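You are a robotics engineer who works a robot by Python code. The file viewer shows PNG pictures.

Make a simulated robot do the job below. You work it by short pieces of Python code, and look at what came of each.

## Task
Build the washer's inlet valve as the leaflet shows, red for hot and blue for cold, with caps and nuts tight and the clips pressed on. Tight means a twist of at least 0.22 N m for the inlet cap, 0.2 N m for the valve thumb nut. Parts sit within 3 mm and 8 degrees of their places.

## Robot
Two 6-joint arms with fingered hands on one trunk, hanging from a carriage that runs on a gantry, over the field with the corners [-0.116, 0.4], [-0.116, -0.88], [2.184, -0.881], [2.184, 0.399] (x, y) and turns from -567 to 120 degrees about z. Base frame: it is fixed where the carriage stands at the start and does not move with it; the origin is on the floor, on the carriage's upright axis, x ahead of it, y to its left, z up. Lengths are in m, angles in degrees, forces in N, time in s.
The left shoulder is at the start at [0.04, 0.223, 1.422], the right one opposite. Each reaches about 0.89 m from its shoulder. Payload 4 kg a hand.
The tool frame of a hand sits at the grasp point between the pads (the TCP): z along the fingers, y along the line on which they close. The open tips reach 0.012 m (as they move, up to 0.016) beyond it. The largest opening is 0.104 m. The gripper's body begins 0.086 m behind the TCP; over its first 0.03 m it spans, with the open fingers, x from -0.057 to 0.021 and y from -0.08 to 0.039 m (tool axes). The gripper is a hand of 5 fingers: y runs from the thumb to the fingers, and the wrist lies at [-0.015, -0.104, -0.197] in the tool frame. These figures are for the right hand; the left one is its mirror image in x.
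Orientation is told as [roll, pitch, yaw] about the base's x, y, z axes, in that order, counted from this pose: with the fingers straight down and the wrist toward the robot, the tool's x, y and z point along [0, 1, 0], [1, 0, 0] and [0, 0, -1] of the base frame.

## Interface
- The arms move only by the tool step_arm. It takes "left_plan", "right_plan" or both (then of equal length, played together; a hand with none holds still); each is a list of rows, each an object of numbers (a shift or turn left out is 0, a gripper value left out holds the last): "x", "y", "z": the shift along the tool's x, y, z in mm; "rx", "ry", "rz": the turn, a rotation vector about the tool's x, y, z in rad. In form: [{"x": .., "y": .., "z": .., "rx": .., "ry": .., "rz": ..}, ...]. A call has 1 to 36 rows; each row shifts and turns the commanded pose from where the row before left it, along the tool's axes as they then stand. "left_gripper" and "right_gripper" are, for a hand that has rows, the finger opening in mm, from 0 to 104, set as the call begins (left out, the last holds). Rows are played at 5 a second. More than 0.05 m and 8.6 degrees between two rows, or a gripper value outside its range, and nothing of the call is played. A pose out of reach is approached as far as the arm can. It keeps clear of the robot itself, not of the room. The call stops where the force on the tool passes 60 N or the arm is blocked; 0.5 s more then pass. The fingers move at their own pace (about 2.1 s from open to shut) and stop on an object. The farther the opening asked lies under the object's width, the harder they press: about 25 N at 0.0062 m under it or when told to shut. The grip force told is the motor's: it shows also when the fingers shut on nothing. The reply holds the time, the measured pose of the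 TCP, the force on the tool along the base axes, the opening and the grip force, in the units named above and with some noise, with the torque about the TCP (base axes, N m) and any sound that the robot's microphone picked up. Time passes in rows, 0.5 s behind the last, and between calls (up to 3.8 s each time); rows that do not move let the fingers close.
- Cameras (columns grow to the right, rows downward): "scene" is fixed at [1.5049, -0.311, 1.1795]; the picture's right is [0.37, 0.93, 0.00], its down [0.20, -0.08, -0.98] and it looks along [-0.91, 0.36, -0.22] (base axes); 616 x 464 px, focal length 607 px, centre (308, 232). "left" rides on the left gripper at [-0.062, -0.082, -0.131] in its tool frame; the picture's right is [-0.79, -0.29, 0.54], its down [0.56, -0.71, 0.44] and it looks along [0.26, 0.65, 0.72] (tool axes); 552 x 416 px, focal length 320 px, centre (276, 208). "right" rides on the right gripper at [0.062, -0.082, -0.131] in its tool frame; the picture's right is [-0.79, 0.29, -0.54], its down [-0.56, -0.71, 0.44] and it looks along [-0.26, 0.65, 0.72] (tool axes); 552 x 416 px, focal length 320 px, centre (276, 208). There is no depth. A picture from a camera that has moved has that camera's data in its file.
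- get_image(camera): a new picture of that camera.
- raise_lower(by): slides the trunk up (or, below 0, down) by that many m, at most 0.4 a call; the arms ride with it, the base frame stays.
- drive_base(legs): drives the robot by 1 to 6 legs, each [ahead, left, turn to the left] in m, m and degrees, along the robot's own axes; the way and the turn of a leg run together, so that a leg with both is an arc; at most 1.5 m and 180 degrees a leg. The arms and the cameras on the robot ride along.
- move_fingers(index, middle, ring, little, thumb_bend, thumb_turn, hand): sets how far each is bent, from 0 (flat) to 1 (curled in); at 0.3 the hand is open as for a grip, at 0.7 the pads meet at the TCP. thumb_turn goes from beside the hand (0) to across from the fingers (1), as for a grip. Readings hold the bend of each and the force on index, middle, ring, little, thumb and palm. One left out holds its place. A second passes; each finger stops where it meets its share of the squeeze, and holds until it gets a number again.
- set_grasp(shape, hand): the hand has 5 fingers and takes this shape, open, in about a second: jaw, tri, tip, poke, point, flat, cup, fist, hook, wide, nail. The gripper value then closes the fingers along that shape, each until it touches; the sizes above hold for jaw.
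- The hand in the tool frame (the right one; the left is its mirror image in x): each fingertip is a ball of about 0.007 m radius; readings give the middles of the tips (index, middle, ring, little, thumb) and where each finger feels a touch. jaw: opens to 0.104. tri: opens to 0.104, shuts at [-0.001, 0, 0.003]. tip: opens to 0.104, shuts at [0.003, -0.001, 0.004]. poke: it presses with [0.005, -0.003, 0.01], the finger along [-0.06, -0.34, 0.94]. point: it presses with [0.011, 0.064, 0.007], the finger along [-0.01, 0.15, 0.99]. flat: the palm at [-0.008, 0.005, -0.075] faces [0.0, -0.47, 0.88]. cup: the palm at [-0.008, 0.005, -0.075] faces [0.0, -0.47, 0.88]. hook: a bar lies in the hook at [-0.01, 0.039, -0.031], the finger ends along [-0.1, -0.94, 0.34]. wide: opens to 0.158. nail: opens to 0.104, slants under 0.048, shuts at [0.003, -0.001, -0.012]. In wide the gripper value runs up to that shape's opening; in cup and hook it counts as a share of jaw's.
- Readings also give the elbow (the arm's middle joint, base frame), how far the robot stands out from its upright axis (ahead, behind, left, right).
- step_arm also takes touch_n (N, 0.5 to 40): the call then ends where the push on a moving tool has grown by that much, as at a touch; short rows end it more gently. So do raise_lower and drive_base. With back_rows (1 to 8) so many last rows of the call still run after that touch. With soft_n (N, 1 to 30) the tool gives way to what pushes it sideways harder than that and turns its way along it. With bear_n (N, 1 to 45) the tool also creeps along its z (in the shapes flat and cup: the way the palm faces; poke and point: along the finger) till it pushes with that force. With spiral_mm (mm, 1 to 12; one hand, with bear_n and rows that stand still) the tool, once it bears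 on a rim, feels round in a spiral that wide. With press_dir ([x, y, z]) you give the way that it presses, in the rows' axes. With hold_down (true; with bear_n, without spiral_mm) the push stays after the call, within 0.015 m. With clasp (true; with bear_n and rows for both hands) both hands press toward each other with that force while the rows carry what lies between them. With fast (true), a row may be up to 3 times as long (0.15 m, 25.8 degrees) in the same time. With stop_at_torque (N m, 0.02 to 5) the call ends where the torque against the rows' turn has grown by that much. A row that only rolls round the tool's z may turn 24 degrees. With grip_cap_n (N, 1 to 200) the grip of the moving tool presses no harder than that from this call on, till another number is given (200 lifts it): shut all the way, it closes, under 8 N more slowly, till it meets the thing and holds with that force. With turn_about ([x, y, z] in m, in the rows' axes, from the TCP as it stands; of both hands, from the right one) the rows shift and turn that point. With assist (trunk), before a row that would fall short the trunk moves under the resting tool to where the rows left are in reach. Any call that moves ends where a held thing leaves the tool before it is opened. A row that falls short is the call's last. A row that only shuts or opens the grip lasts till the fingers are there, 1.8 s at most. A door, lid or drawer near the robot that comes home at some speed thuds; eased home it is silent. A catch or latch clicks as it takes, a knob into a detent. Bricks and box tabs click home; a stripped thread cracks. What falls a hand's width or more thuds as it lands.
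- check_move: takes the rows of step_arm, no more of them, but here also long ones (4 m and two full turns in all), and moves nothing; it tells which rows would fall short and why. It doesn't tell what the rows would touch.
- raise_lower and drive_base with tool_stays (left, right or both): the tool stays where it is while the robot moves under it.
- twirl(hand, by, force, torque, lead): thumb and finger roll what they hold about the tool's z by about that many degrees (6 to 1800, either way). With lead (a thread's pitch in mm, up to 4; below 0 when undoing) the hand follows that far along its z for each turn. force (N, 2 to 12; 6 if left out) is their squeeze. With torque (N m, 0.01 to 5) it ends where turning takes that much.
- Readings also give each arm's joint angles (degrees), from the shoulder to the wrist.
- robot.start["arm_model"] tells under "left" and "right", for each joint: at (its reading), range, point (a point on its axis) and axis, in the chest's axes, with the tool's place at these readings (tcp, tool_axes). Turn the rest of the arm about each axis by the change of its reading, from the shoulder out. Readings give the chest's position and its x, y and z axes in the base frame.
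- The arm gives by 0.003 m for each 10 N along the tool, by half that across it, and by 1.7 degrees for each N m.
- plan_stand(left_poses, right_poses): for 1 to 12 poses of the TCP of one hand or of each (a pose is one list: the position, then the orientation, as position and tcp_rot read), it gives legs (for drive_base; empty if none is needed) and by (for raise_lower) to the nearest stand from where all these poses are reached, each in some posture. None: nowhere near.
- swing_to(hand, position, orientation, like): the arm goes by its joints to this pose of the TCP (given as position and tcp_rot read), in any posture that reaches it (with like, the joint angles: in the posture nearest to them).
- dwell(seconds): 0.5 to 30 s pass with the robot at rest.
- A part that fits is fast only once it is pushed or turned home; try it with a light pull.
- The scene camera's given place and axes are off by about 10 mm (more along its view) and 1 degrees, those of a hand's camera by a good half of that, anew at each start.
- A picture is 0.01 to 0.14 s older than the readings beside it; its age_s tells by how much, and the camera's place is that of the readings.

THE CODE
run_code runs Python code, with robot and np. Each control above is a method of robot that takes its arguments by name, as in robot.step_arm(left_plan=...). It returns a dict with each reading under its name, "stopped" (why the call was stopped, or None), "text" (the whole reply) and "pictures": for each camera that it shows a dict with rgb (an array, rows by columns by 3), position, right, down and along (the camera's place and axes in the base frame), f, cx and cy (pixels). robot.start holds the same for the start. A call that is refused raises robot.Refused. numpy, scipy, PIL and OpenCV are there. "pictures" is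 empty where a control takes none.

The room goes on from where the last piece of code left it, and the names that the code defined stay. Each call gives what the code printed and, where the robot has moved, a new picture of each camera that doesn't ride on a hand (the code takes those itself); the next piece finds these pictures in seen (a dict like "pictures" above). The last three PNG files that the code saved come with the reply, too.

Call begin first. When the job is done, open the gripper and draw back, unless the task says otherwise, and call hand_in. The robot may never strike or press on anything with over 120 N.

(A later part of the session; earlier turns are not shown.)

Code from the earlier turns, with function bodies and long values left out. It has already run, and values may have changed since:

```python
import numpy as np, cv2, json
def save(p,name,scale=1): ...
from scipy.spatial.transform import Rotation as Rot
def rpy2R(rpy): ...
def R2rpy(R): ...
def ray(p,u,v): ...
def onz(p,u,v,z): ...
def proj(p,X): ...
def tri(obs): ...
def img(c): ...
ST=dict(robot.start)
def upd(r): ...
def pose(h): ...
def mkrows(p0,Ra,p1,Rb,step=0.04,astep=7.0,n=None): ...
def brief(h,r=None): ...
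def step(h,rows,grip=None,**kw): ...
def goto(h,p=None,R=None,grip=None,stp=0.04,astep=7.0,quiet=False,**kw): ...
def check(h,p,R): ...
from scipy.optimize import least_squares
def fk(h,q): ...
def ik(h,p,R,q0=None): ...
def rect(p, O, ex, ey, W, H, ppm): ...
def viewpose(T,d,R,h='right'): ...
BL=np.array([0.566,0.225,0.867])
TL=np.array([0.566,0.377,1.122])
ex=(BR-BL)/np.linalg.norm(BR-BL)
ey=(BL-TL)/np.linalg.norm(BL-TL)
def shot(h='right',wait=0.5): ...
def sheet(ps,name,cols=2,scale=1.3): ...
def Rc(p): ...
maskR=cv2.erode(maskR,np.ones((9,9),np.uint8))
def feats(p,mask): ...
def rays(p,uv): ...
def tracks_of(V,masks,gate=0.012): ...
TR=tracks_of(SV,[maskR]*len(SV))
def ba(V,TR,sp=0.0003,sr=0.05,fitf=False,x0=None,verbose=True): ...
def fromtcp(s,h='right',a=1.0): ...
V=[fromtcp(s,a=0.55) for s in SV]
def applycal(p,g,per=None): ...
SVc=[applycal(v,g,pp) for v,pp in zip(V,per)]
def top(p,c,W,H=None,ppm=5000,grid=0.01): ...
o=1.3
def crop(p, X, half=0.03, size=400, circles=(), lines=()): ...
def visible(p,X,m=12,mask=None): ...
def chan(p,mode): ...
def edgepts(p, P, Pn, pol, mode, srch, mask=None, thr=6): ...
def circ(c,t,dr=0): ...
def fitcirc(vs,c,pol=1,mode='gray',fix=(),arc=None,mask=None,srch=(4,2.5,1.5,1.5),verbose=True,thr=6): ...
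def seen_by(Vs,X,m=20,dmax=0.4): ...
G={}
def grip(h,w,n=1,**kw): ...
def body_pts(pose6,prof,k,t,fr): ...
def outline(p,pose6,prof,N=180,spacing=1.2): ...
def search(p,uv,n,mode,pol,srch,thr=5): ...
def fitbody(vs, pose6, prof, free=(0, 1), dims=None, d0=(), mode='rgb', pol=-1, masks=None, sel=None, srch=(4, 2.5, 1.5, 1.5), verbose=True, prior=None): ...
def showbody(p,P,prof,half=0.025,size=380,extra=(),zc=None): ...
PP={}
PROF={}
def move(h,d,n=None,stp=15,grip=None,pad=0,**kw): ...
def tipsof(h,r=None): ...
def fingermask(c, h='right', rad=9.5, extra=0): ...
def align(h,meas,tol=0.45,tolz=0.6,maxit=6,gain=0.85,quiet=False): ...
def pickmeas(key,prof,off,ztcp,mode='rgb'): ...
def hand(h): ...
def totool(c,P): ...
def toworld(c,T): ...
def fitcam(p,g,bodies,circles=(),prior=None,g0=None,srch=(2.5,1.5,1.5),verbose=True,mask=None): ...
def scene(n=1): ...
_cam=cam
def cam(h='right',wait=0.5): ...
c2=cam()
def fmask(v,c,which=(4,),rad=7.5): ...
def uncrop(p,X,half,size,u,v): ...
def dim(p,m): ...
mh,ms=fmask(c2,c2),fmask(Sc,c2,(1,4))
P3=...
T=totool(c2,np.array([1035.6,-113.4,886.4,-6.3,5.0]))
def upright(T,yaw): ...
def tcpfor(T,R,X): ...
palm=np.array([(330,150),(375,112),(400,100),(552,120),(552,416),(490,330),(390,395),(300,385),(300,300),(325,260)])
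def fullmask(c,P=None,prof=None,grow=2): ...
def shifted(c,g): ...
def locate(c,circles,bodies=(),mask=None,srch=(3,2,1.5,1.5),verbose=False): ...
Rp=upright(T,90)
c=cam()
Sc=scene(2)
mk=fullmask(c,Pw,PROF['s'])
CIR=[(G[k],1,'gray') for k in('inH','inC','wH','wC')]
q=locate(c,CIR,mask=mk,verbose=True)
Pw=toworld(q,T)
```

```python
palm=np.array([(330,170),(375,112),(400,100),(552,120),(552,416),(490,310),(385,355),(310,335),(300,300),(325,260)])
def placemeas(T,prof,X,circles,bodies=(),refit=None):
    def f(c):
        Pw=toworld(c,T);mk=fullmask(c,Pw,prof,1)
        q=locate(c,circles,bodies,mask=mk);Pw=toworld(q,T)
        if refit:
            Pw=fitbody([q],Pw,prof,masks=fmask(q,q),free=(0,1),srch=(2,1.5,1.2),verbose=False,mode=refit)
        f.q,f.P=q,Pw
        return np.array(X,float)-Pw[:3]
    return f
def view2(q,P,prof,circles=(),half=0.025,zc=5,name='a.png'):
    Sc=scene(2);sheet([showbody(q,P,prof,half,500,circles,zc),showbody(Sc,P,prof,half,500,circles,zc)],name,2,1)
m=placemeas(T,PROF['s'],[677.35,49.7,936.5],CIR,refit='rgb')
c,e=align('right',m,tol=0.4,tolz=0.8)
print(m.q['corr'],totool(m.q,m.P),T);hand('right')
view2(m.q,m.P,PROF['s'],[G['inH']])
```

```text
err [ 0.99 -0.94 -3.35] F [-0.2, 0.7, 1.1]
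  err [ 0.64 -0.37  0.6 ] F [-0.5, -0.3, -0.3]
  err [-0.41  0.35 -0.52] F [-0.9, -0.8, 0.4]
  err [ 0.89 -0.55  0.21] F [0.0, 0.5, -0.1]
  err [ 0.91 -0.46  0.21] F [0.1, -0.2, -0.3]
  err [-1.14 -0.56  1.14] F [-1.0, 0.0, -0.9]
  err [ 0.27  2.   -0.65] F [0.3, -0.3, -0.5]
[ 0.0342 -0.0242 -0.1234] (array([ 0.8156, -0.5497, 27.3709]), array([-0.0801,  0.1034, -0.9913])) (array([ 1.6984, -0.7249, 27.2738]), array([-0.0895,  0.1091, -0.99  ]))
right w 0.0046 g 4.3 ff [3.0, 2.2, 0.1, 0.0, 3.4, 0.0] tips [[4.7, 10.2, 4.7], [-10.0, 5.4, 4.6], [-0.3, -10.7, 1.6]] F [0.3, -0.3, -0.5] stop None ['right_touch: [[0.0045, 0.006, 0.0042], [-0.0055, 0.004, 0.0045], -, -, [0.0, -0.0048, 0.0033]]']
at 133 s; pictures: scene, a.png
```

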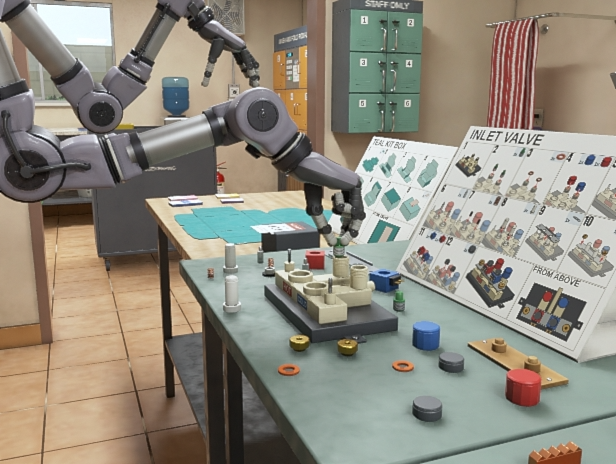

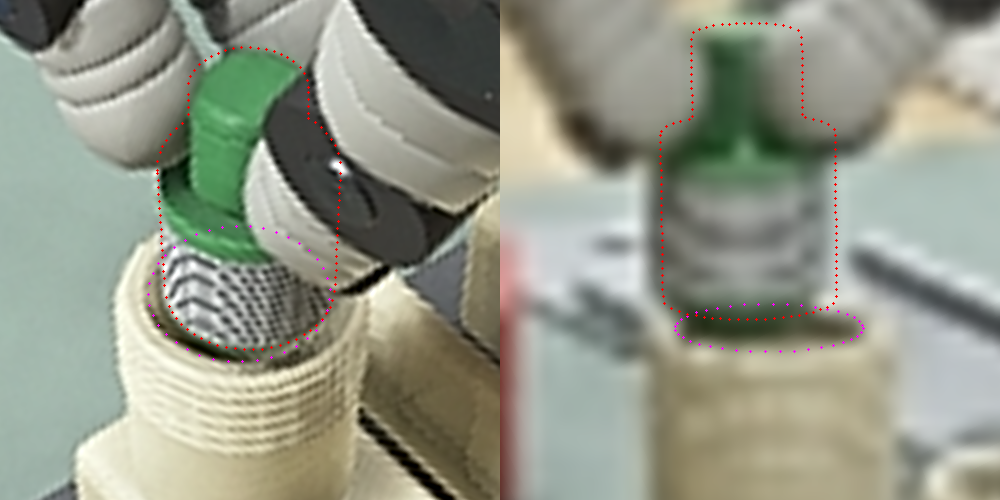

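```python
move('right',[0,0,10])
def linepts(L,n=None):
    ax,c,z,a,b=L;n=n or max(4,int(abs(b-a)/2.5));s=np.linspace(a,b,n)
    return (np.c_[s,np.full(n,c),np.full(n,z)] if ax=='x' else np.c_[np.full(n,c),s,np.full(n,z)])/1000
def linenorm(p,X):
    u=proj(p,X);t=np.gradient(u,axis=0);n=np.c_[t[:,1],-t[:,0]];return u,n/np.linalg.norm(n,axis=1)[:,None]
def inimg(p,u,mask=None):
    H,W=p['rgb'].shape[:2];ok=(u[:,0]>6)&(u[:,0]<W-6)&(u[:,1]>6)&(u[:,1]<H-6)
    if mask is not None: ok[ok]=mask[u[ok,1].astype(int),u[ok,0].astype(int)]>0
    return ok
def fitline(vs,L,mask=None,srch=(4,2,1.5),fixz=False):
    L=list(L)
    for sr in srch:
        D=[]
        for p in vs:
            X=linepts(L)
            if ((X-p['position'])@p['along']).min()<0.05: continue
            u,n=linenorm(p,X);ok=inimg(p,u,mask)
            if ok.sum()<4: continue
            m,o2=search(p,u[ok],n[ok],'rgb',0,sr);idx=np.where(ok)[0][o2];D.append((p,idx,m[o2],n[idx]))
        def res(x): return np.concatenate([((proj(p,linepts([L[0],x[0],L[2] if fixz else x[1],L[3],L[4]])[i])-m)*n).sum(1) for p,i,m,n in D])
        s=least_squares(res,L[1:3],loss='cauchy',f_scale=0.4);L[1]=s.x[0];L[2]=L[2] if fixz else s.x[1]
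    print(L[0],np.round(L[1:],2),len(D),len(s.fun),np.round(np.median(np.abs(s.fun)),2));return tuple(L)
cor={'baseBL':[(SVc[0],64/o,238/o),(SVc[6],213/o,(719-540)/o),(SVc[17],663-552,485-416)],'baseBR':[(SVc[0],330/o,397/o),(SVc[6],345/o,(941-540)/o),(SVc[17],822-552,642-416),(SVc[4],161/o,309/o)],'baseFL':[(SVc[6],17/o,(755-540)/o),(SVc[9],745-552,29)],'baseFR':[(SVc[17],738-552,747-416),(SVc[11],81,582-416)],'screwR':[(SVc[4],31/o,368/o),(SVc[5],(813-717)/o,475/o),(SVc[1],(854-717)/o,417/o)],'bodyBR':[(SVc[1],(824-717)/o,382/o),(SVc[5],(823-717)/o,424/o),(SVc[6],275/o,(1002-540)/o)]}
for k,v in cor.items(): print(k,tri(v))
ims=[crop(p,(0.7905,-0.0173,0.925),0.03,380,[(0.7905,-0.0173,0.941,0.003),(0.7905,-0.0173,0.92,0.008),(0.7905,-0.0173,0.905,0.008)]) for p in seen_by(SVc,(0.79,-0.017,0.92),30)[:8]]
sheet(ims,'a.png',4,1)
```

```text
baseBL (array([0.6097, 0.0717, 0.8879]), [1.6, 1.5, 0.8])
baseBR (array([0.8124, 0.0761, 0.8784]), [0.4, 2.3, 1.3, 1.3])
baseFL (array([ 0.5983, -0.0518,  0.8699]), [1.6, 1.6])
baseFR (array([ 0.815 , -0.0503,  0.8738]), [0.8, 0.8])
screwR (array([0.8254, 0.0049, 0.8631]), [0.4, 0.3, 0.5])
bodyBR (array([0.805 , 0.0021, 0.9052]), [4.2, 1.4, 5.4])
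at 134 s; pictures: scene, a.png
```

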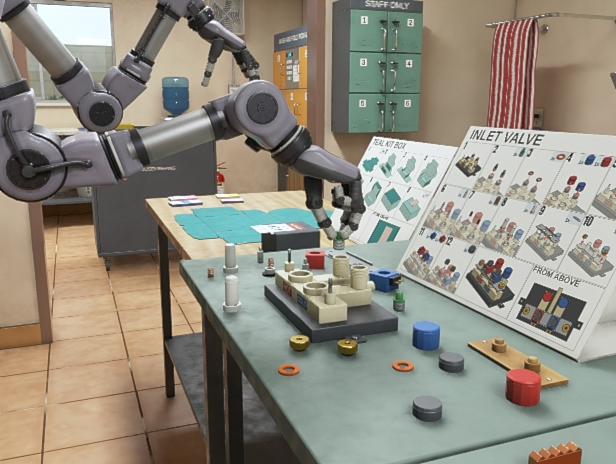

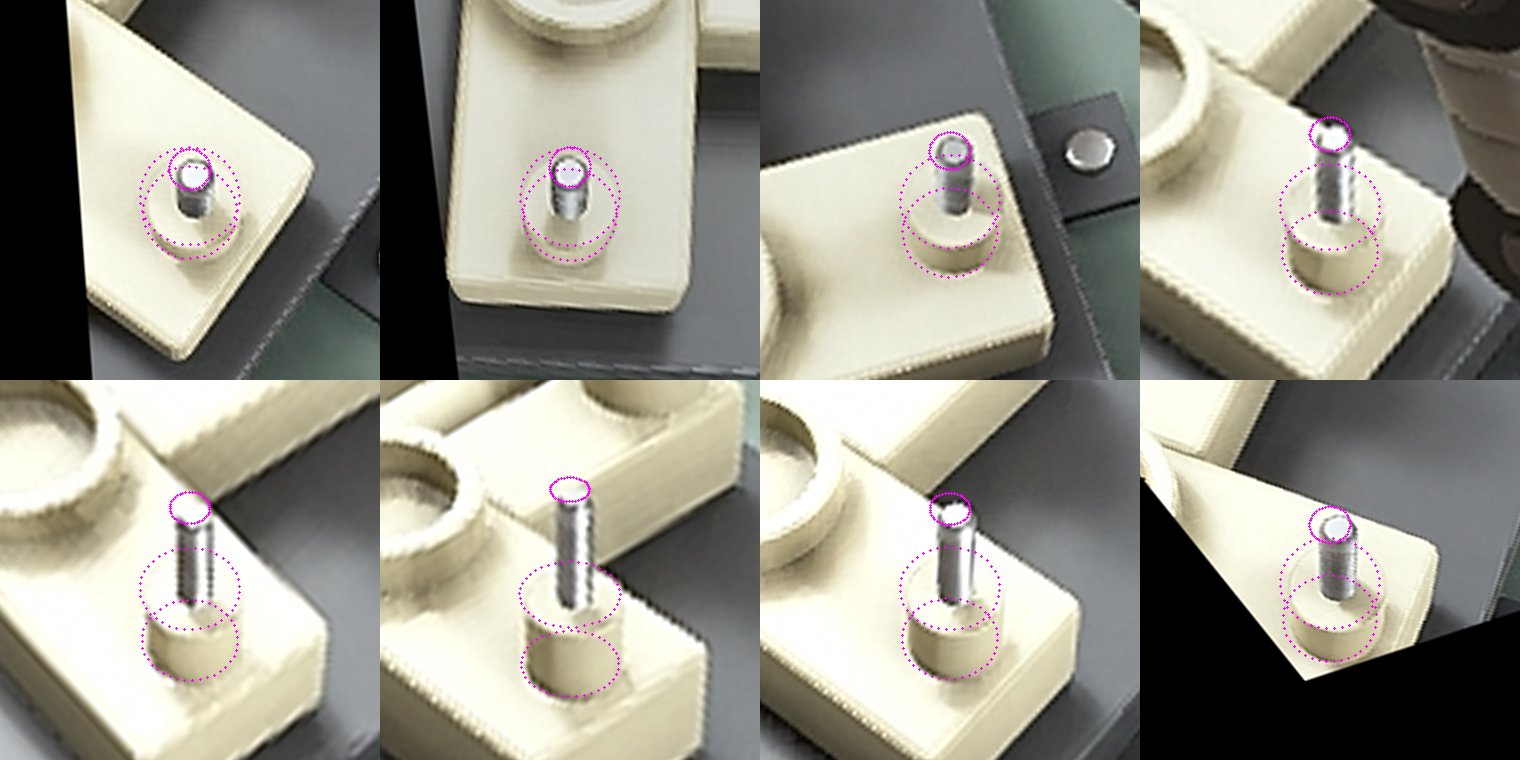

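```python
g,per,X,e=ba(V,TR,sp=0.0004,sr=0.06,verbose=False)
nrm=np.cross(ex,ey);nrm/=np.linalg.norm(nrm);o_=BL.copy()
sel=(np.abs((X-o_)@nrm)<0.02)&(X[:,2]>0.88)&(X[:,0]>0.56)&(X[:,0]<1.0)
for th in(0.01,0.004,0.002,0.0012):
    o_=X[sel].mean(0);nrm=np.linalg.svd(X[sel]-o_)[2][2];sel=(np.abs((X-o_)@nrm)<th)&(X[:,2]>0.88)&(X[:,0]>0.56)&(X[:,0]<1.0)
print(sel.sum(),o_,nrm,np.std((X[sel]-o_)@nrm))
if nrm[1]>0:nrm=-nrm
lex=np.cross([0,0,1.],nrm);lex/=np.linalg.norm(lex);lex*=np.sign(lex[0]);ley=np.cross(nrm,lex);ley*=-np.sign(ley[2])
LO=TL-nrm*((TL-o_)@nrm);PPM=1500;LW,LH=0.43,0.30
def lrect(p,mask=None):
    xs=(np.arange(int(LW*PPM))+.5)/PPM;ys=(np.arange(int(LH*PPM))+.5)/PPM
    XX=LO+xs[None,:,None]*lex+ys[:,None,None]*ley;dep=(XX-p['position'])@p['along'];uv=proj(p,XX).astype(np.float32)-0.5
    gI=cv2.cvtColor(p['rgb'],cv2.COLOR_RGB2GRAY).astype(np.float32)
    I=cv2.remap(gI,uv[...,0],uv[...,1],cv2.INTER_CUBIC)
    M=cv2.remap(np.full(gI.shape,255,np.uint8) if mask is None else mask,uv[...,0],uv[...,1],cv2.INTER_NEAREST)>0
    M&=dep>0.05;M=cv2.erode(M.astype(np.uint8),np.ones((5,5),np.uint8))>0
    Mf=M.astype(np.float32);bl=lambda a,s:cv2.GaussianBlur(a*Mf,(0,0),s)/(cv2.GaussianBlur(Mf,(0,0),s)+1e-6)
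    N=bl(I,1.2)/(bl(I,12)+1)
    return N,M,dep
Ns=[];Ws=[]
for p in SVc:
    N,M,dep=lrect(p,maskR);Ns.append(np.where(M&(dep<0.42),N,np.nan))
import warnings
with warnings.catch_warnings():
    warnings.simplefilter('ignore');MOS=np.nanmedian(np.array(Ns),0)
MOSok=np.sum(~np.isnan(np.array(Ns)),0)>=2;MOS=np.nan_to_num(MOS,nan=1.0)
u8=lambda N:np.clip(N*150,0,255).astype(np.uint8)
mm=cv2.erode(MOSok.astype(np.uint8),np.ones((21,21),np.uint8));mm[-22:]=0;mm[:,:22]=0;mm[:,-22:]=0
LPTS=cv2.goodFeaturesToTrack(u8(MOS),250,0.03,12,mask=mm,blockSize=9).reshape(-1,2)
def leafmatch(p,mask):
    N,M,dep=lrect(p,mask);Me=cv2.erode(M.astype(np.uint8),np.ones((23,23),np.uint8))
    a=LPTS[Me[LPTS[:,1].astype(int),LPTS[:,0].astype(int)]>0]
    if len(a)<3: return np.zeros((0,3)),np.zeros((0,2))
    b,st,er=cv2.calcOpticalFlowPyrLK(u8(MOS),u8(np.where(M,N,MOS)),a.copy(),None,winSize=(19,19),maxLevel=1)
    ok=(st.ravel()==1)&(er.ravel()<14)&(np.linalg.norm(b-a,axis=1)<7)
    to3=lambda z:LO+(z[:,:1]+.5)/PPM*lex+(z[:,1:]+.5)/PPM*ley
    return to3(a[ok]),proj(p,to3(b[ok]))
im=cv2.cvtColor(u8(MOS),cv2.COLOR_GRAY2RGB)
for u,v in LPTS: cv2.circle(im,(int(u),int(v)),2,(255,0,0),-1)
sheet([im],'a.png',1,1.5)
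for p in SVc[:6]:
    X3,uv=leafmatch(p,maskR);print(len(X3),np.median(np.linalg.norm(proj(p,X3)-uv,axis=1)))
vs=[p for p in SVc if np.linalg.norm(p['position']-[0.71,0,0.9])<0.4]
LN={}
LN['bBL']=fitline(vs,('x',76,877,612,655),maskR);LN['bBR']=fitline(vs,('x',76,877,765,808),maskR)
LN['bL']=fitline(vs,('y',603,877,25,70),maskR);LN['bR']=fitline(vs,('y',815,877,20,70),maskR)
LN['bF']=fitline(vs,('x',-52,877,612,808),maskR)
LN['yBL']=fitline(vs,('x',2.5,905,640,658),maskR);LN['yBR']=fitline(vs,('x',2.5,905,760,780),maskR)
```

```text
296 [0.7893 0.2749 0.9602] [-0.031   0.8653 -0.5002] 0.0004421269369727122
99 0.05466297753208285
106 0.038772776842945826
69 0.05172316891788907
106 0.04516143280488564
100 0.068792278856438
7 0.06535883134469656
x [ 75.76 880.13 612.   655.  ] 9 124 0.28
x [ 76.39 878.84 765.   808.  ] 13 208 0.13
y [605.9  879.86  25.    70.  ] 7 119 0.38
y [813.58 878.54  20.    70.  ] 14 263 0.13
x [-51.63 879.41 612.   808.  ] 10 510 0.25
x [  3.16 904.08 640.   658.  ] 6 42 0.11
x [  3.34 903.78 760.   780.  ] 11 81 0.13
at 134 s; pictures: a.png
```

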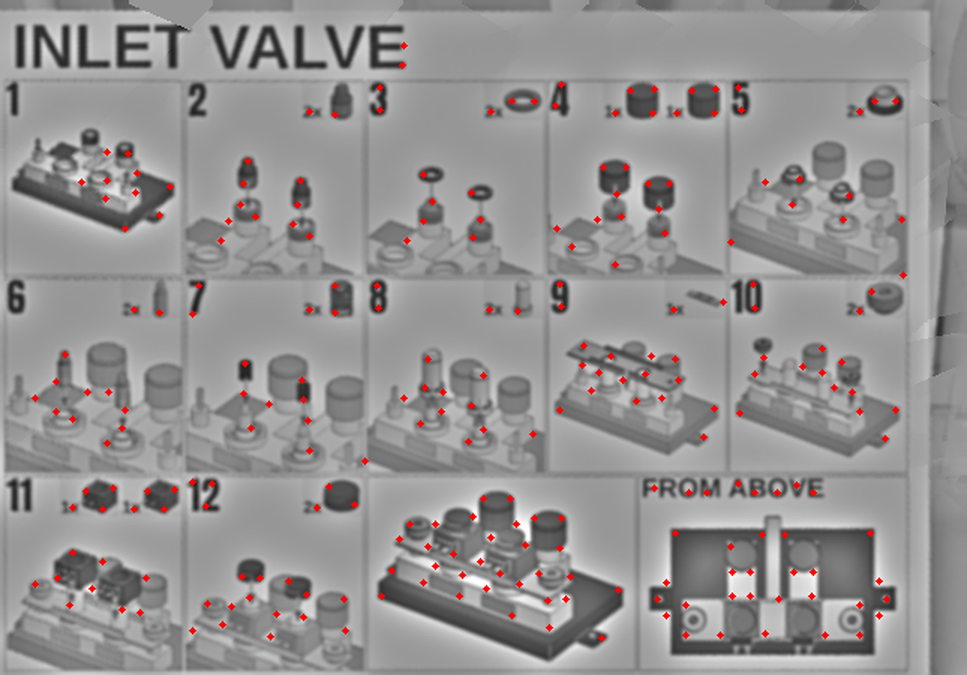

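```python
LINES=[('x',76.2,879.3,612,655),('x',76.2,879.3,765,808),LN['yBL'],LN['yBR']]
def locate(c,circles=(),bodies=(),mask=None,srch=(2.5,1.5),verbose=False,lines=None):
    lines=LINES if lines is None else lines
    if mask is None: mask=fullmask(c)
    X3,uv=leafmatch(c,mask);g=np.zeros(6);prior=np.array([np.radians(0.08)]*3+[0.0007]*3)
    for it,sr in enumerate((None,)+tuple(srch)):
        q=applycal(c,g);XS=[np.zeros((0,3))];MS=[np.zeros((0,2))];NS=[np.zeros((0,2))]
        def add(X,u,n,mode,pol):
            ok=inimg(q,u,mask)&(((X-q['position'])@q['along'])>0.03)
            if ok.sum()<3: return
            m,o2=search(q,u[ok],n[ok],mode,pol,sr,8);XS.append(X[ok][o2]);MS.append(m[o2]);NS.append(n[ok][o2])
        if sr is None and len(X3)<6: continue
        if sr is not None:
            for P,prof,mode in bodies:
                P=np.array(list(P)+[0]*(5-len(P)),float)
                if not visible(q,P[:3]/1000,-10): continue
                S=outline(q,P,prof,spacing=2.5);add(body_pts(P,prof,S[:,0].astype(int),S[:,1],S[:,2]),S[:,5:7],S[:,3:5],mode,-1)
            for cc,pol,mode in circles:
                t=np.linspace(0,2*np.pi,60,endpoint=False);X=circ(cc,t);u=proj(q,X);tg=proj(q,circ(cc,t+1e-3))-u
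                n=np.c_[tg[:,1],-tg[:,0]];n/=np.linalg.norm(n,axis=1)[:,None];n*=np.sign(((u-u.mean(0))*n).sum(1))[:,None];add(X,u,n,mode,pol)
            for L in lines:
                X=linepts(L);u,n=linenorm(q,X);add(X,u,n,'rgb',0)
        X=np.concatenate(XS);M=np.concatenate(MS);N=np.concatenate(NS)
        def res(x):
            qq=applycal(c,x/1000)
            return np.r_[((proj(qq,X)-M)*N).sum(1),(proj(qq,X3)-uv).ravel()*1.0,x/1000/prior*0.4]
        s=least_squares(res,g*1000,loss='cauchy',f_scale=0.45);g=s.x/1000
    q=shifted(c,g);q['corr']=(q['pf']-c['pf'])*1000;q['nl']=len(X3)
    if verbose: print('corr',np.round(q['corr'],2),'rot',np.round(np.degrees(g[:3]),3),'edges',len(X),'med',np.round(np.median(np.abs(s.fun[:len(X)])),2) if len(X) else None,'leaf',len(X3),np.round(np.median(np.abs(s.fun[len(X):-6])),2) if len(X3) else None)
    return q
def where(verbose=False,wait=0.5):
    c=cam(wait=wait);q=locate(c,CIR,mask=fullmask(c,toworld(c,T),PROF['s'],1),verbose=verbose);return q['pf']*1000
p0=where(True)
def path(h,pts,**kw):
    R=pose(h)[1];rows=[];last=np.zeros(3)
    for p in pts:
        v=R.T@(np.array(p,float)-last);last=np.array(p,float);rows.append(dict(x=float(v[0]),y=float(v[1]),z=float(v[2])))
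    return step(h,rows,**kw)
cum=np.zeros(3)
print('up-down 8mm')
for d in [(0,0,0),(0,0,0),(0.5,0,0),(0.5,0,0),(0,0.5,0),(0,0.5,0),(-1,-1,0)]:
    d=np.array(d,float);cum+=d
    path('right',[d+[0,0,8],d+[0,0,8],d+[0,0,4],d+[0,0,2],d]);p=where();p2=where();print(cum,np.round(p-p0,2),np.round(p-p0-cum,2),np.round(p2-p,2))
```

```text
corr [-0.25  0.98 -0.01] rot [ 0.015 -0.061 -0.01 ] edges 125 med 0.17 leaf 82 0.04
up-down 8mm
[0. 0. 0.] [-0.78  0.58 -0.73] [-0.78  0.58 -0.73] [-0.02 -0.01  0.06]
[0. 0. 0.] [-0.83  0.53 -0.81] [-0.83  0.53 -0.81] [-0.1   0.01  0.22]
[0.5 0.  0. ] [ 0.24  0.85 -1.55] [-0.26  0.85 -1.55] [0.02 0.02 0.04]
[1. 0. 0.] [ 0.16  0.51 -0.5 ] [-0.84  0.51 -0.5 ] [-0.12 -0.02  0.16]
[1.  0.5 0. ] [0.17 0.96 0.32] [-0.83  0.46  0.32] [-0.07 -0.    0.1 ]
[1. 1. 0.] [ 0.99  1.53 -0.73] [-0.01  0.53 -0.73] [-0.02  0.07 -0.01]
[0. 0. 0.] [-0.29  1.   -0.46] [-0.29  1.   -0.46] [-0.04  0.    0.05]
at 150 s; pictures: scene
```

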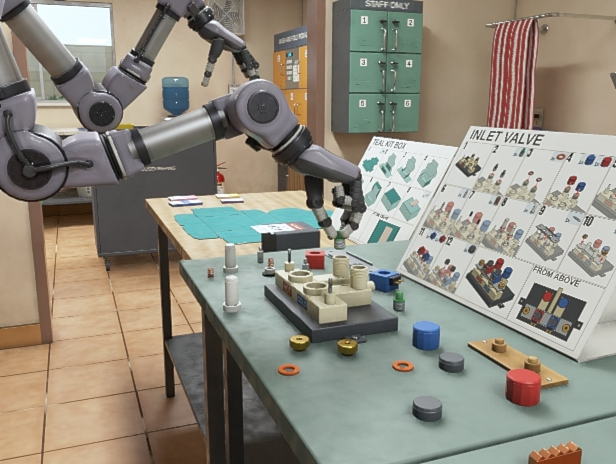

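```python
p0=where()
for by in (0.005,0.005,-0.002,-0.002,-0.006):
    t=ST['t'];r=upd(robot.raise_lower(by=by));dt=r['t']-t;p=where();print(by,np.round(p-p0,2),round(dt,1),ST['right_joint angles'])
r=upd(robot.raise_lower(by=0.01));r=upd(robot.raise_lower(by=-0.01,touch_n=3));p=where();print(np.round(p-p0,2),r['stopped'])
for leg in ([0.001,0,0],[0,0.001,0],[-0.001,-0.001,0]):
    r=upd(robot.drive_base(legs=[leg]));p=where();print(leg,np.round(p-p0,2),ST['right_joint angles'])
```

```text
0.005 [0.15 0.39 4.87] 0.8 [8.8, -6.7, 0.0, 99.8, -10.2, -64.9, -3.3]
0.005 [ 0.16  0.28 10.23] 0.9 [8.8, -6.7, 0.0, 100.0, -10.2, -65.2, -3.4]
-0.002 [0.09 0.16 8.4 ] 0.8 [8.7, -6.6, 0.0, 99.7, -10.2, -64.8, -3.3]
-0.002 [0.08 0.18 6.23] 0.5 [8.6, -6.6, 0.0, 99.4, -10.2, -64.4, -3.3]
-0.006 [0.2  0.24 0.36] 0.8 [8.7, -6.6, 0.0, 99.7, -10.1, -64.8, -3.3]
[0.08 0.54 0.42] None
[0.001, 0, 0] [0.06 1.31 0.27] [8.7, -6.6, 0.0, 99.5, -10.2, -64.5, -3.3]
[0, 0.001, 0] [-0.89  1.37  0.25] [8.7, -6.6, 0.0, 99.5, -10.2, -64.5, -3.3]
[-0.001, -0.001, 0] [0.04 0.37 0.32] [8.7, -6.6, 0.0, 99.5, -10.2, -64.5, -3.3]
at 164 s; pictures: scene
```

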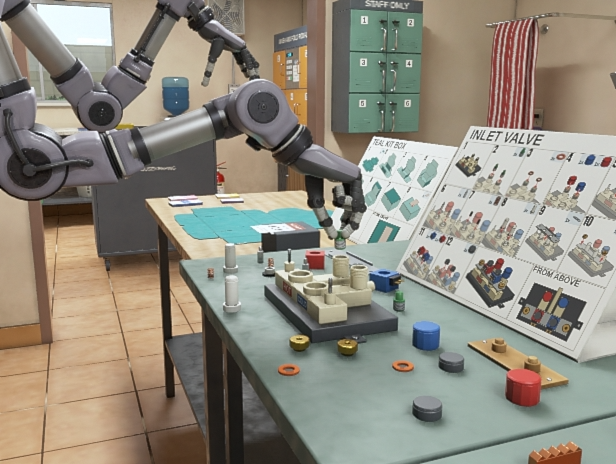

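```python
def nudge(d,**kw):
    ax=np.array(ST['chest axes'],float);d=np.array([d[0],d[1],0.])/1000
    return upd(robot.drive_base(legs=[[float(ax[0]@d),float(ax[1]@d),0.0]],**kw))
def lift(dz,**kw): return upd(robot.raise_lower(by=float(dz)/1000,**kw))
def align(h,meas,tol=0.2,tolz=0.5,maxit=5,quiet=False,lim=8):
    for i in range(maxit+1):
        c=cam(h);e=meas(c)
        if not quiet: print('  err',np.round(e,2),'F',ST[h+'_mean force'] if h+'_mean force' in ST else ST[h+'_ft_force'])
        if (np.hypot(e[0],e[1])<tol and abs(e[2])<tolz) or i==maxit: return c,e
        if np.hypot(e[0],e[1])>lim or abs(e[2])>25: raise RuntimeError('error too large')
        if e[2]>tolz: lift(e[2])
        if np.hypot(e[0],e[1])>=tol: nudge(e)
        if e[2]<-tolz: lift(e[2])
m=placemeas(T,PROF['s'],[677.35,49.7,936.0],CIR,refit='rgb')
c,e=align('right',m)
print(m.q['corr'],totool(m.q,m.P),T);hand('right')
view2(m.q,m.P,PROF['s'],[G['inH']])
```

```text
err [  1.01   0.77 -12.71] F [-0.28, 0.1, -0.13]
  err [0.95 2.22 0.24] F [0.16, 0.0, -0.09]
  err [-1.01 -1.12 -0.09] F [0.04, 0.52, -0.1]
  err [ 0.3   0.   -0.15] F [0.09, -0.15, 0.05]
  err [ 0.28 -0.1  -0.16] F [0.06, 0.08, -0.18]
  err [ 0.22 -0.13 -0.17] F [0.13, 0.11, -0.07]
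[-0.275   0.1603  0.0309] (array([ 0.8717, -0.3822, 27.3872]), array([-0.0843,  0.1066, -0.9907])) (array([ 1.6984, -0.7249, 27.2738]), array([-0.0895,  0.1091, -0.99  ]))
right w 0.0027 g 3.8 ff [3.2, 2.0, 0.0, 0.0, 3.5, 0.1] tips [[5.8, 9.9, 3.6], [-9.7, 7.5, 4.4], [0.1, -11.0, 3.6]] F [0.3, -0.6, -0.9] stop None ['right_touch: [[0.0037, 0.006, 0.0045], [-0.0059, 0.0042, 0.0052], -, -, [-0.0009, -0.0057, 0.0037]]']
at 171 s; pictures: scene, a.png
```

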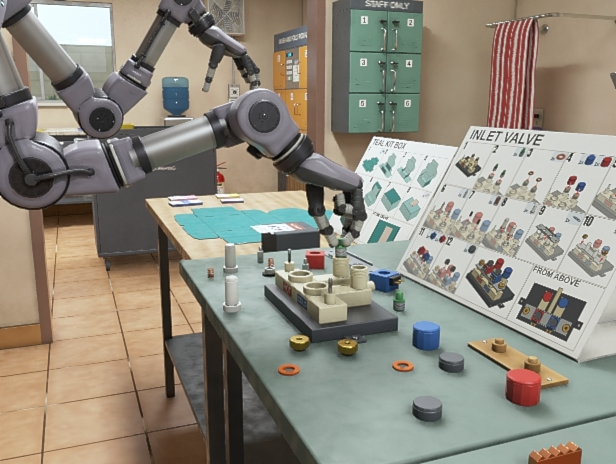

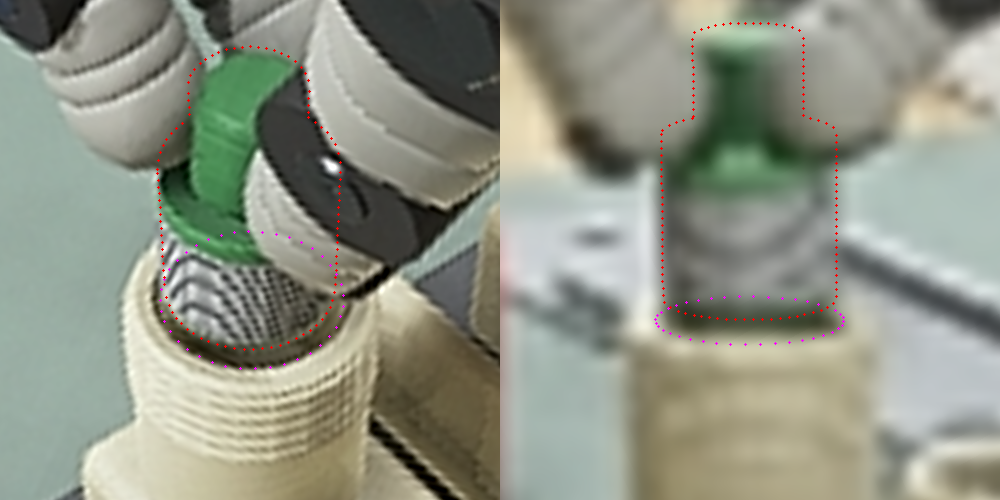

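```python
def fz(h='right',t=0.6):
    r=upd(robot.dwell(seconds=t));return np.array(r.get(h+'_mean force',r[h+'_ft_force']))
for dz in (-5,-6,-4):
    r=lift(dz,touch_n=2.5);F=fz();print(dz,r['stopped'],ST['right_position'],F,ST['right_finger forces'])
    if r['stopped'] or F[2]>1.5: break
c=cam();q=locate(c,CIR[2:]);P=toworld(q,T);print(P)
view2(q,P,PROF['s'],[G['inH']],zc=15)
```

```text
-5 None [0.6768, 0.0471, 0.9585] [0.42 0.23 0.07] [3.3, 2.1, 0.1, 0.0, 3.5, 0.1]
-6 None [0.6756, 0.0463, 0.9519] [ 0.    0.32 -0.2 ] [3.2, 2.2, 0.0, 0.0, 3.4, 0.0]
-4 None [0.6755, 0.0465, 0.9486] [ 0.09 -0.02  0.14] [3.2, 2.3, 0.0, 0.0, 3.5, 0.1]
[676.2341  49.1683 921.5173   0.1388  -0.6534]
at 176 s; pictures: scene, a.png
```

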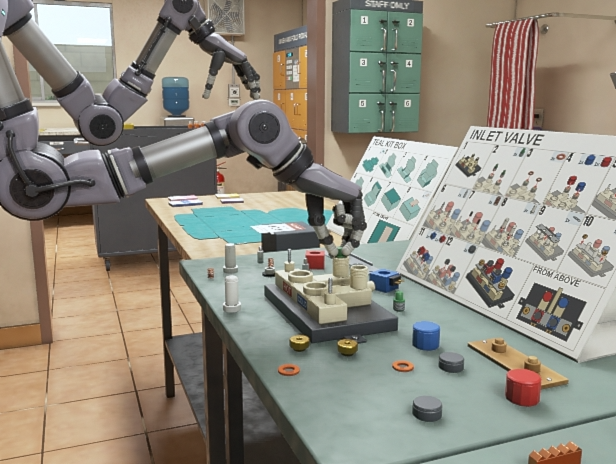

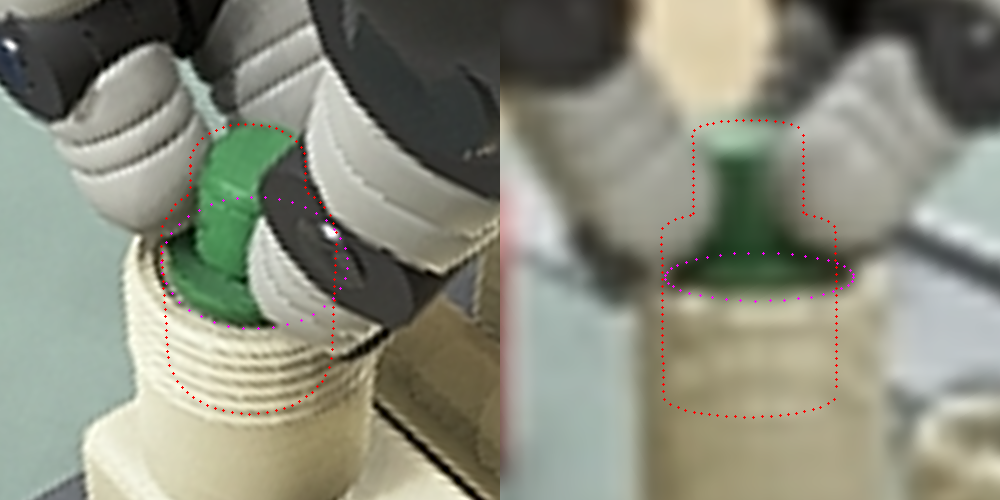

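```python
r=lift(-1,touch_n=2);print(fz())
grip('right',24,3);hand('right')
lift(30)
c=cam();q=locate(c,CIR,verbose=True);Sc=scene(2)
Pin=fitbody([q,Sc],(677.35,49.7,917),[(17,27,5.5)],free=(0,1,2),mode='green',masks=[fmask(q,q),None],sel=lambda S,p,P:S[:,2]>0.3)
view2(q,Pin,PROF['s'],[G['inH']],zc=15)
```

```text
[0.33 0.05 0.12]
right w 0.0222 g 0.0 ff [0.0, 0.0, 0.0, 0.0, 0.0, 0.1] tips [[8.0, 20.6, 3.9], [-10.5, 19.0, 5.4], [0.1, -20.6, 3.2]] F [0.9, 0.0, 0.1] stop None []
corr [ 0.17  0.39 -0.12] rot [ 0.009 -0.013 -0.076] edges 84 med 0.14 leaf 79 0.05
pose [677.08  50.13 917.74   0.     0.  ] dims [] views 2 n 42 med 0.13
at 181 s; pictures: scene, a.png
```

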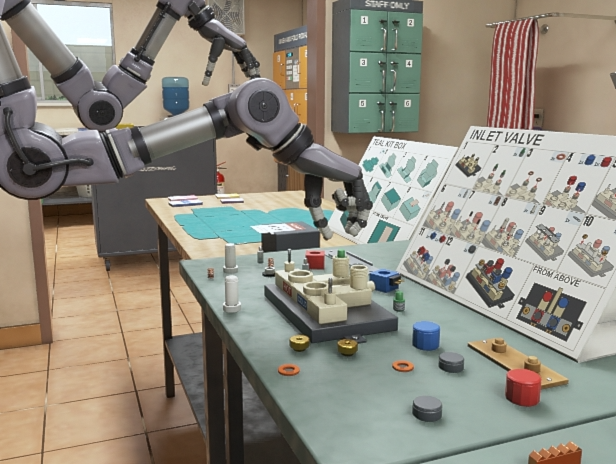

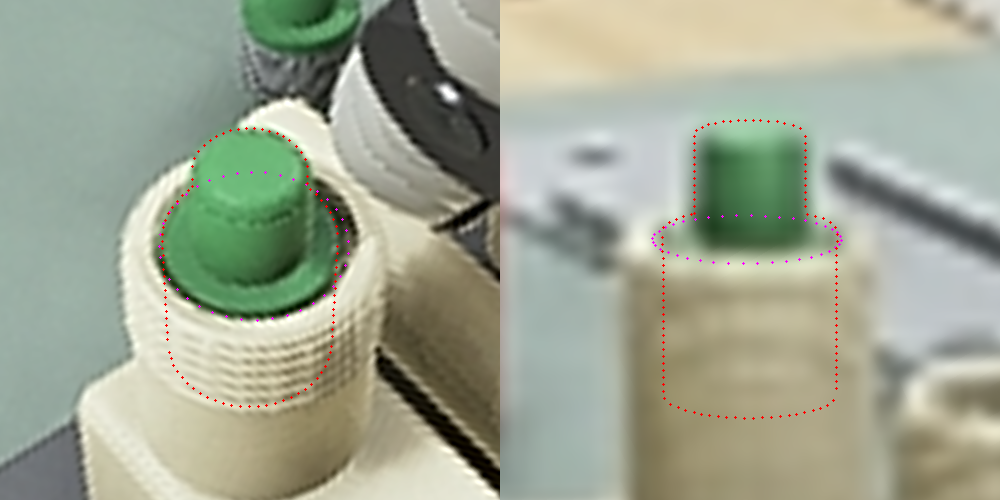

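```python
CH0=1.4225
def Rch(): return np.array(ST['chest axes'],float).T
def settle(t=0.5): upd(robot.dwell(seconds=t))
def travel(p,R,h='right',zsafe=1.01,cpos=None,drive=True):
    p=np.array(p,float);R=np.array(R,float)
    if R.shape==(3,): R=rpy2R(R)
    settle();p0,Ra=pose(h);dz=CH0-ST['chest position'][2]
    if dz>0.003: lift(dz*1000);settle();p0,Ra=pose(h);dz=0
    if p0[2]+dz<zsafe-0.003: goto(h,[p0[0],p0[1],zsafe-dz],Ra,quiet=True,stp=0.025)
    if dz<-0.003: lift(dz*1000)
    if drive:
        C=Rch();w=C.T@(R@np.array([-0.015 if h=='right' else 0.015,-0.104,-0.197]))
        cp=np.array(cpos) if cpos is not None else np.array([0.40,-0.335 if h=='right' else 0.335])-w[:2]
        ch=np.array(ST['chest position']);here=ch+C@np.r_[cp,0];here[2]=zsafe
        r=goto(h,here,R,quiet=True)
        if 'short' in r['text']: print([l for l in r['text'].split('\n') if 'short' in l])
        settle();d=(p-pose(h)[0])*1000
        r=nudge(d)
        if r['stopped']: print('drive stopped',r['stopped']);raise RuntimeError
    else: goto(h,[p[0],p[1],zsafe],R,quiet=True)
    settle();r=goto(h,p,R,quiet=True,stp=0.025)
    if 'short' in r['text']: print([l for l in r['text'].split('\n') if 'short' in l])
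    settle();brief(h);print('  q',ST[h+'_joint angles'],'chest',ST['chest position'])
def pickmeas(key,prof,off,mode='rgb',sel=None):
    # off: the part's base point in the tool frame (mm)
    def f(c):
        P=fitbody([c],PP[key],prof,masks=fmask(c,c,(0,1,4)),verbose=False,mode=mode,sel=sel);f.P=P;f.c=c
        return P[:3]-(c['pf']*1000+c['Rf']@np.array(off,float))
    return f
def offset(R,contact,hgt):
    # tool-frame base point of an upright part whose axis passes 'contact' at height hgt over its base
    return np.array(contact,float)+R.T@np.array([0,0,-hgt])
Rg=rpy2R([0,-4.5,145]);off=offset(Rg,(-1.6,0.5,3.6),25.2);print(off)
travel((PP['s1'][:3]-Rg@off+[0,0,45])/1000,Rg)
m=pickmeas('s1',PROF['s'],off);c=cam();e=m(c);print(e,m.P)
sheet([c['rgb'],showbody(c,m.P,PROF['s'],0.03,416)],'a.png',2,1.2)
```

```text
[-1.6    -1.4772 28.7223]
right t 188.9 p [0.7394, 0.1186, 0.9337] rot [0.0, -4.7, 145.2] F [0.5, 0.0, -0.6] w 0.0222 g 0.1 stop None
  q [2.4, 12.1, 0.0, 105.2, 45.0, -80.4, -50.2] chest [0.506, -0.3351, 1.4252]
[  1.0749  -0.6598 -44.4756] [740.3356 119.6769 860.       0.       0.    ]
at 189 s; pictures: scene, a.png
```

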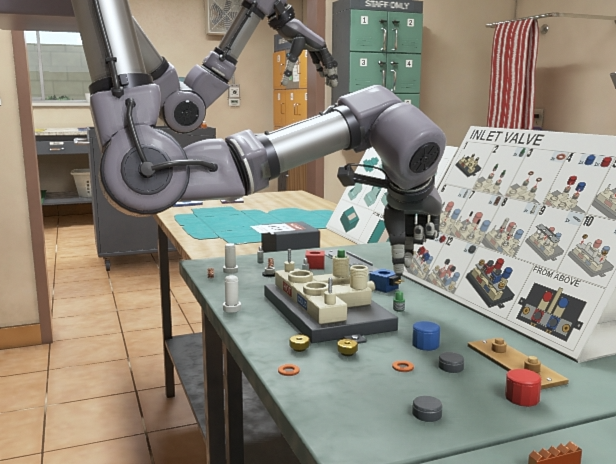

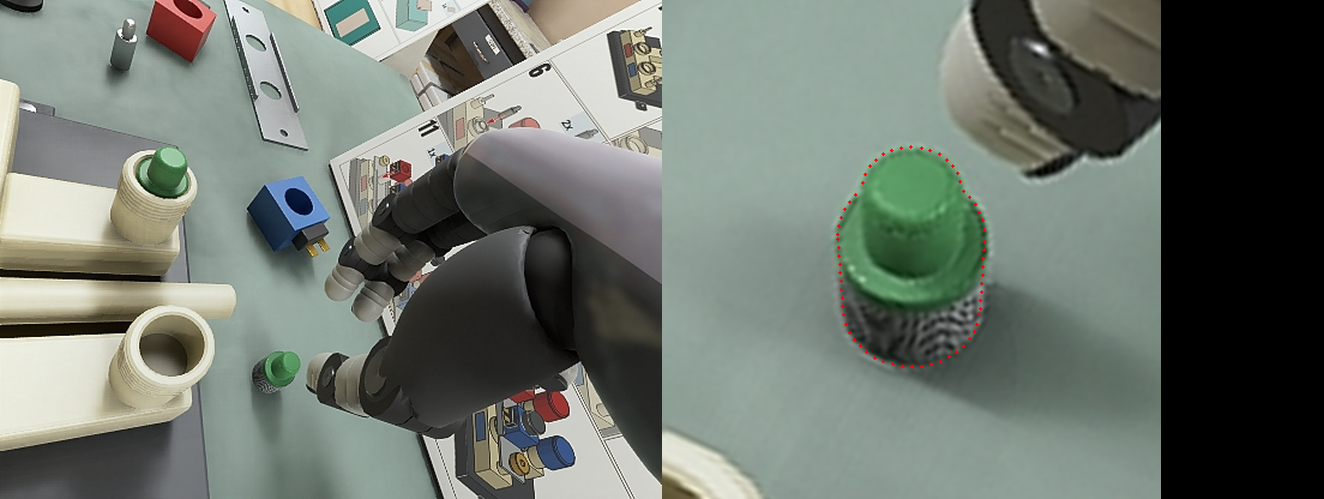

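```python
def pickmeas(key,prof,off,mode='rgb',sel=None,circles=()):
    def f(c):
        q=locate(c,circles,lines=[],mask=fullmask(c,PP[key],prof))
        if q['nl']<15: q=c
        P=fitbody([q],PP[key],prof,masks=fmask(q,q,(0,1,4)),verbose=False,mode=mode,sel=sel);f.P=P;f.c=q
        return P[:3]-(q['pf']*1000+q['Rf']@np.array(off,float))
    return f
def descend(m,stages=(14,),h='right'):
    for s in stages:
        c=cam(h);e=m(c);print('  stage',np.round(e,2));assert np.hypot(*e[:2])<6
        if np.hypot(*e[:2])>0.5: nudge(e)
        r=lift(e[2]+s,touch_n=4)
        if r['stopped']: print(r['stopped']);raise RuntimeError
    return align(h,m,tol=0.3,tolz=0.4)
m=pickmeas('s1',PROF['s'],off)
c,e=descend(m)
Pb=m.P.copy();T0=totool(m.c,Pb)
grip('right',0,3,grip_cap_n=7);hand('right')
lift(20);hand('right')
def inhand(T0,prof,h='right',scn=True,mode='rgb',sw=(1,4),prior=(2,2,0.7,5,5),half=0.025,sel=None,hw=(4,)):
    c=cam(h);q=locate(c,lines=[],mask=fullmask(c,toworld(c,T0),prof))
    if q['nl']<15: q=c
    vs=[q];ms=[fmask(q,q,hw)];Sc=scene(3)
    if scn: vs.append(Sc);ms.append(fmask(Sc,q,sw))
    P=fitbody(vs,toworld(q,T0),prof,masks=ms,free=(0,1,2,3,4),srch=(2.5,2,1.5,1.2),prior=prior,mode=mode,sel=sel);T=totool(q,P);print(T,'from',T0)
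    sheet([showbody(q,P,prof,half,500),showbody(Sc,P,prof,half,500)],'a.png',2,1)
    return T
T=inhand(T0,PROF['s'],sw=(4,))
```

```text
stage [  0.94  -0.44 -44.84]
  err [  0.87   0.46 -14.19] F [0.07, 0.28, 0.27]
  err [ 0.18  0.49 -0.07] F [-0.16, 0.21, 0.03]
  err [ 0.17  0.5  -0.07] F [-0.01, 0.31, -0.05]
  err [ 0.07  0.49 -0.06] F [0.14, -0.11, 0.19]
  err [ 0.12  0.51 -0.08] F [-0.26, 0.44, 0.31]
  err [ 0.09  0.48 -0.06] F [0.68, 0.4, -0.24]
right w 0.0024 g 6.9 ff [3.5, 3.8, 0.0, 0.0, 6.6, 0.0] tips [[6.2, 9.7, 4.0], [-10.1, 7.4, 4.3], [0.1, -10.1, 3.9]] F [-0.5, 0.3, 1.1] stop None ['right_touch: [[0.003, 0.0043, 0.0036], [-0.0059, 0.0053, 0.0067], -, -, [-0.0014, -0.005, 0.0043]]']
right w 0.0024 g 7.1 ff [3.5, 3.7, 0.0, 0.0, 6.4, 0.1] tips [[6.2, 9.7, 4.0], [-10.1, 7.4, 4.3], [0.1, -10.1, 3.9]] F [0.4, -1.0, -0.4] stop None ['right_touch: [[0.003, 0.0047, 0.0039], [-0.0058, 0.005, 0.0061], -, -, [-0.002, -0.005, 0.0039]]']
pose [738.42 119.51 880.21  -2.45   1.56] dims [] views 2 n 105 med 0.19
(array([-1.0774, -0.4777, 28.7312]), array([-0.0508,  0.0832, -0.9954])) from (array([-2.0521, -1.2883, 28.799 ]), array([-0.0001,  0.0822, -0.9966]))
at 203 s; pictures: scene, a.png
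```

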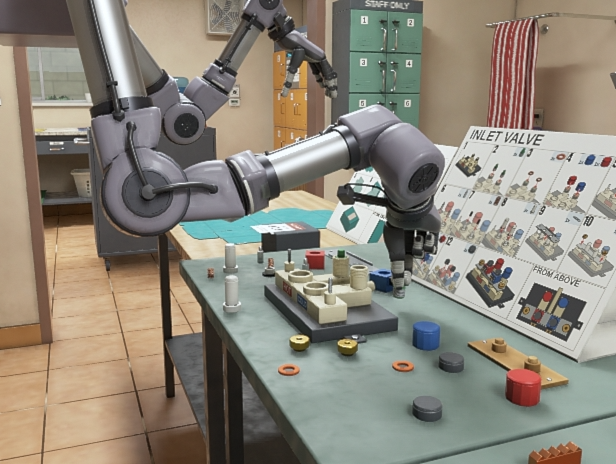

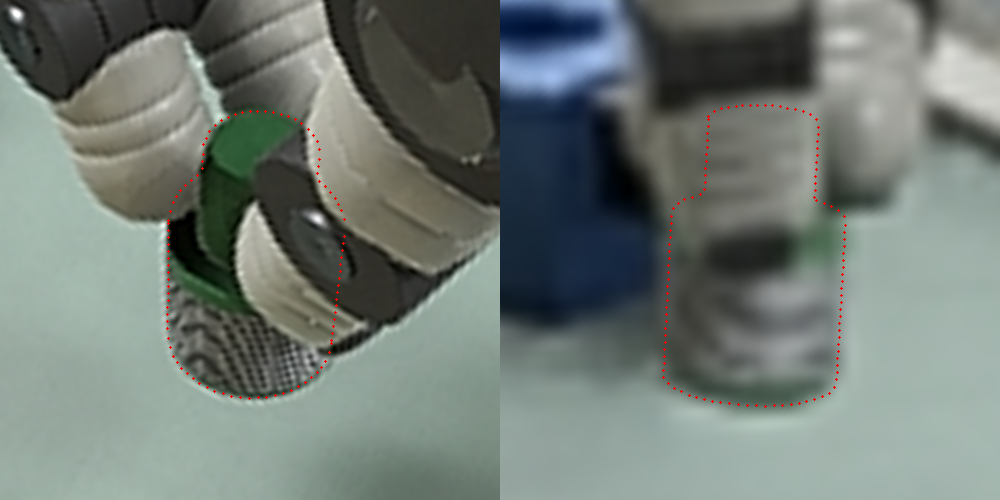

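```python
def nudge(d,**kw):
    ax=np.array(ST['chest axes'],float);d=np.array([d[0],d[1],0.])/1000
    v=np.array([ax[0]@d,ax[1]@d]);n=np.linalg.norm(v)
    if n<0.0009:
        u=v/(n+1e-12);legs=[-0.001*u,v+0.001*u]
    else: legs=[v]
    return upd(robot.drive_base(legs=[[float(l[0]),float(l[1]),0.0] for l in legs],**kw))
Rp=upright(T,90)
travel(tcpfor(T,Rp,[741.35,49.7,950]),Rp)
T=inhand(T,PROF['s'])
CIR=[(G[k],1,'gray') for k in('inC','wH','wC')]
m=placemeas(T,PROF['s'],[741.35,49.7,936.0],CIR)
c,e=align('right',m)
view2(m.q,m.P,PROF['s'],[G['inC']],name='b.png')
```

```text
right t 212.0 p [0.7418, 0.0491, 0.98] rot [-2.9, -4.6, 90.1] F [-0.4, -1.1, -0.2] w 0.0026 g 7.3 stop None
  q [5.1, 10.6, 0.0, 104.5, 7.0, -67.9, 1.6] chest [0.4045, -0.4714, 1.4243]
pose [744.93  50.9  951.92   0.55  -3.68] dims [] views 2 n 100 med 0.28
(array([-2.035 , -0.6669, 27.7445]), array([ 0.0129,  0.0709, -0.9972])) from (array([-1.0774, -0.4777, 28.7312]), array([-0.0508,  0.0832, -0.9954]))
  err [ -3.54  -1.36 -16.14] F [-0.04, -0.31, 0.11]
  err [-0.36 -0.03 -0.38] F [-0.27, -0.01, 0.1]
  err [-0.38 -0.09 -0.44] F [-0.17, -0.17, -0.05]
  err [ 0.08 -0.12 -0.37] F [0.35, 0.13, -0.38]
at 218 s; pictures: scene, a.png, b.png
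```

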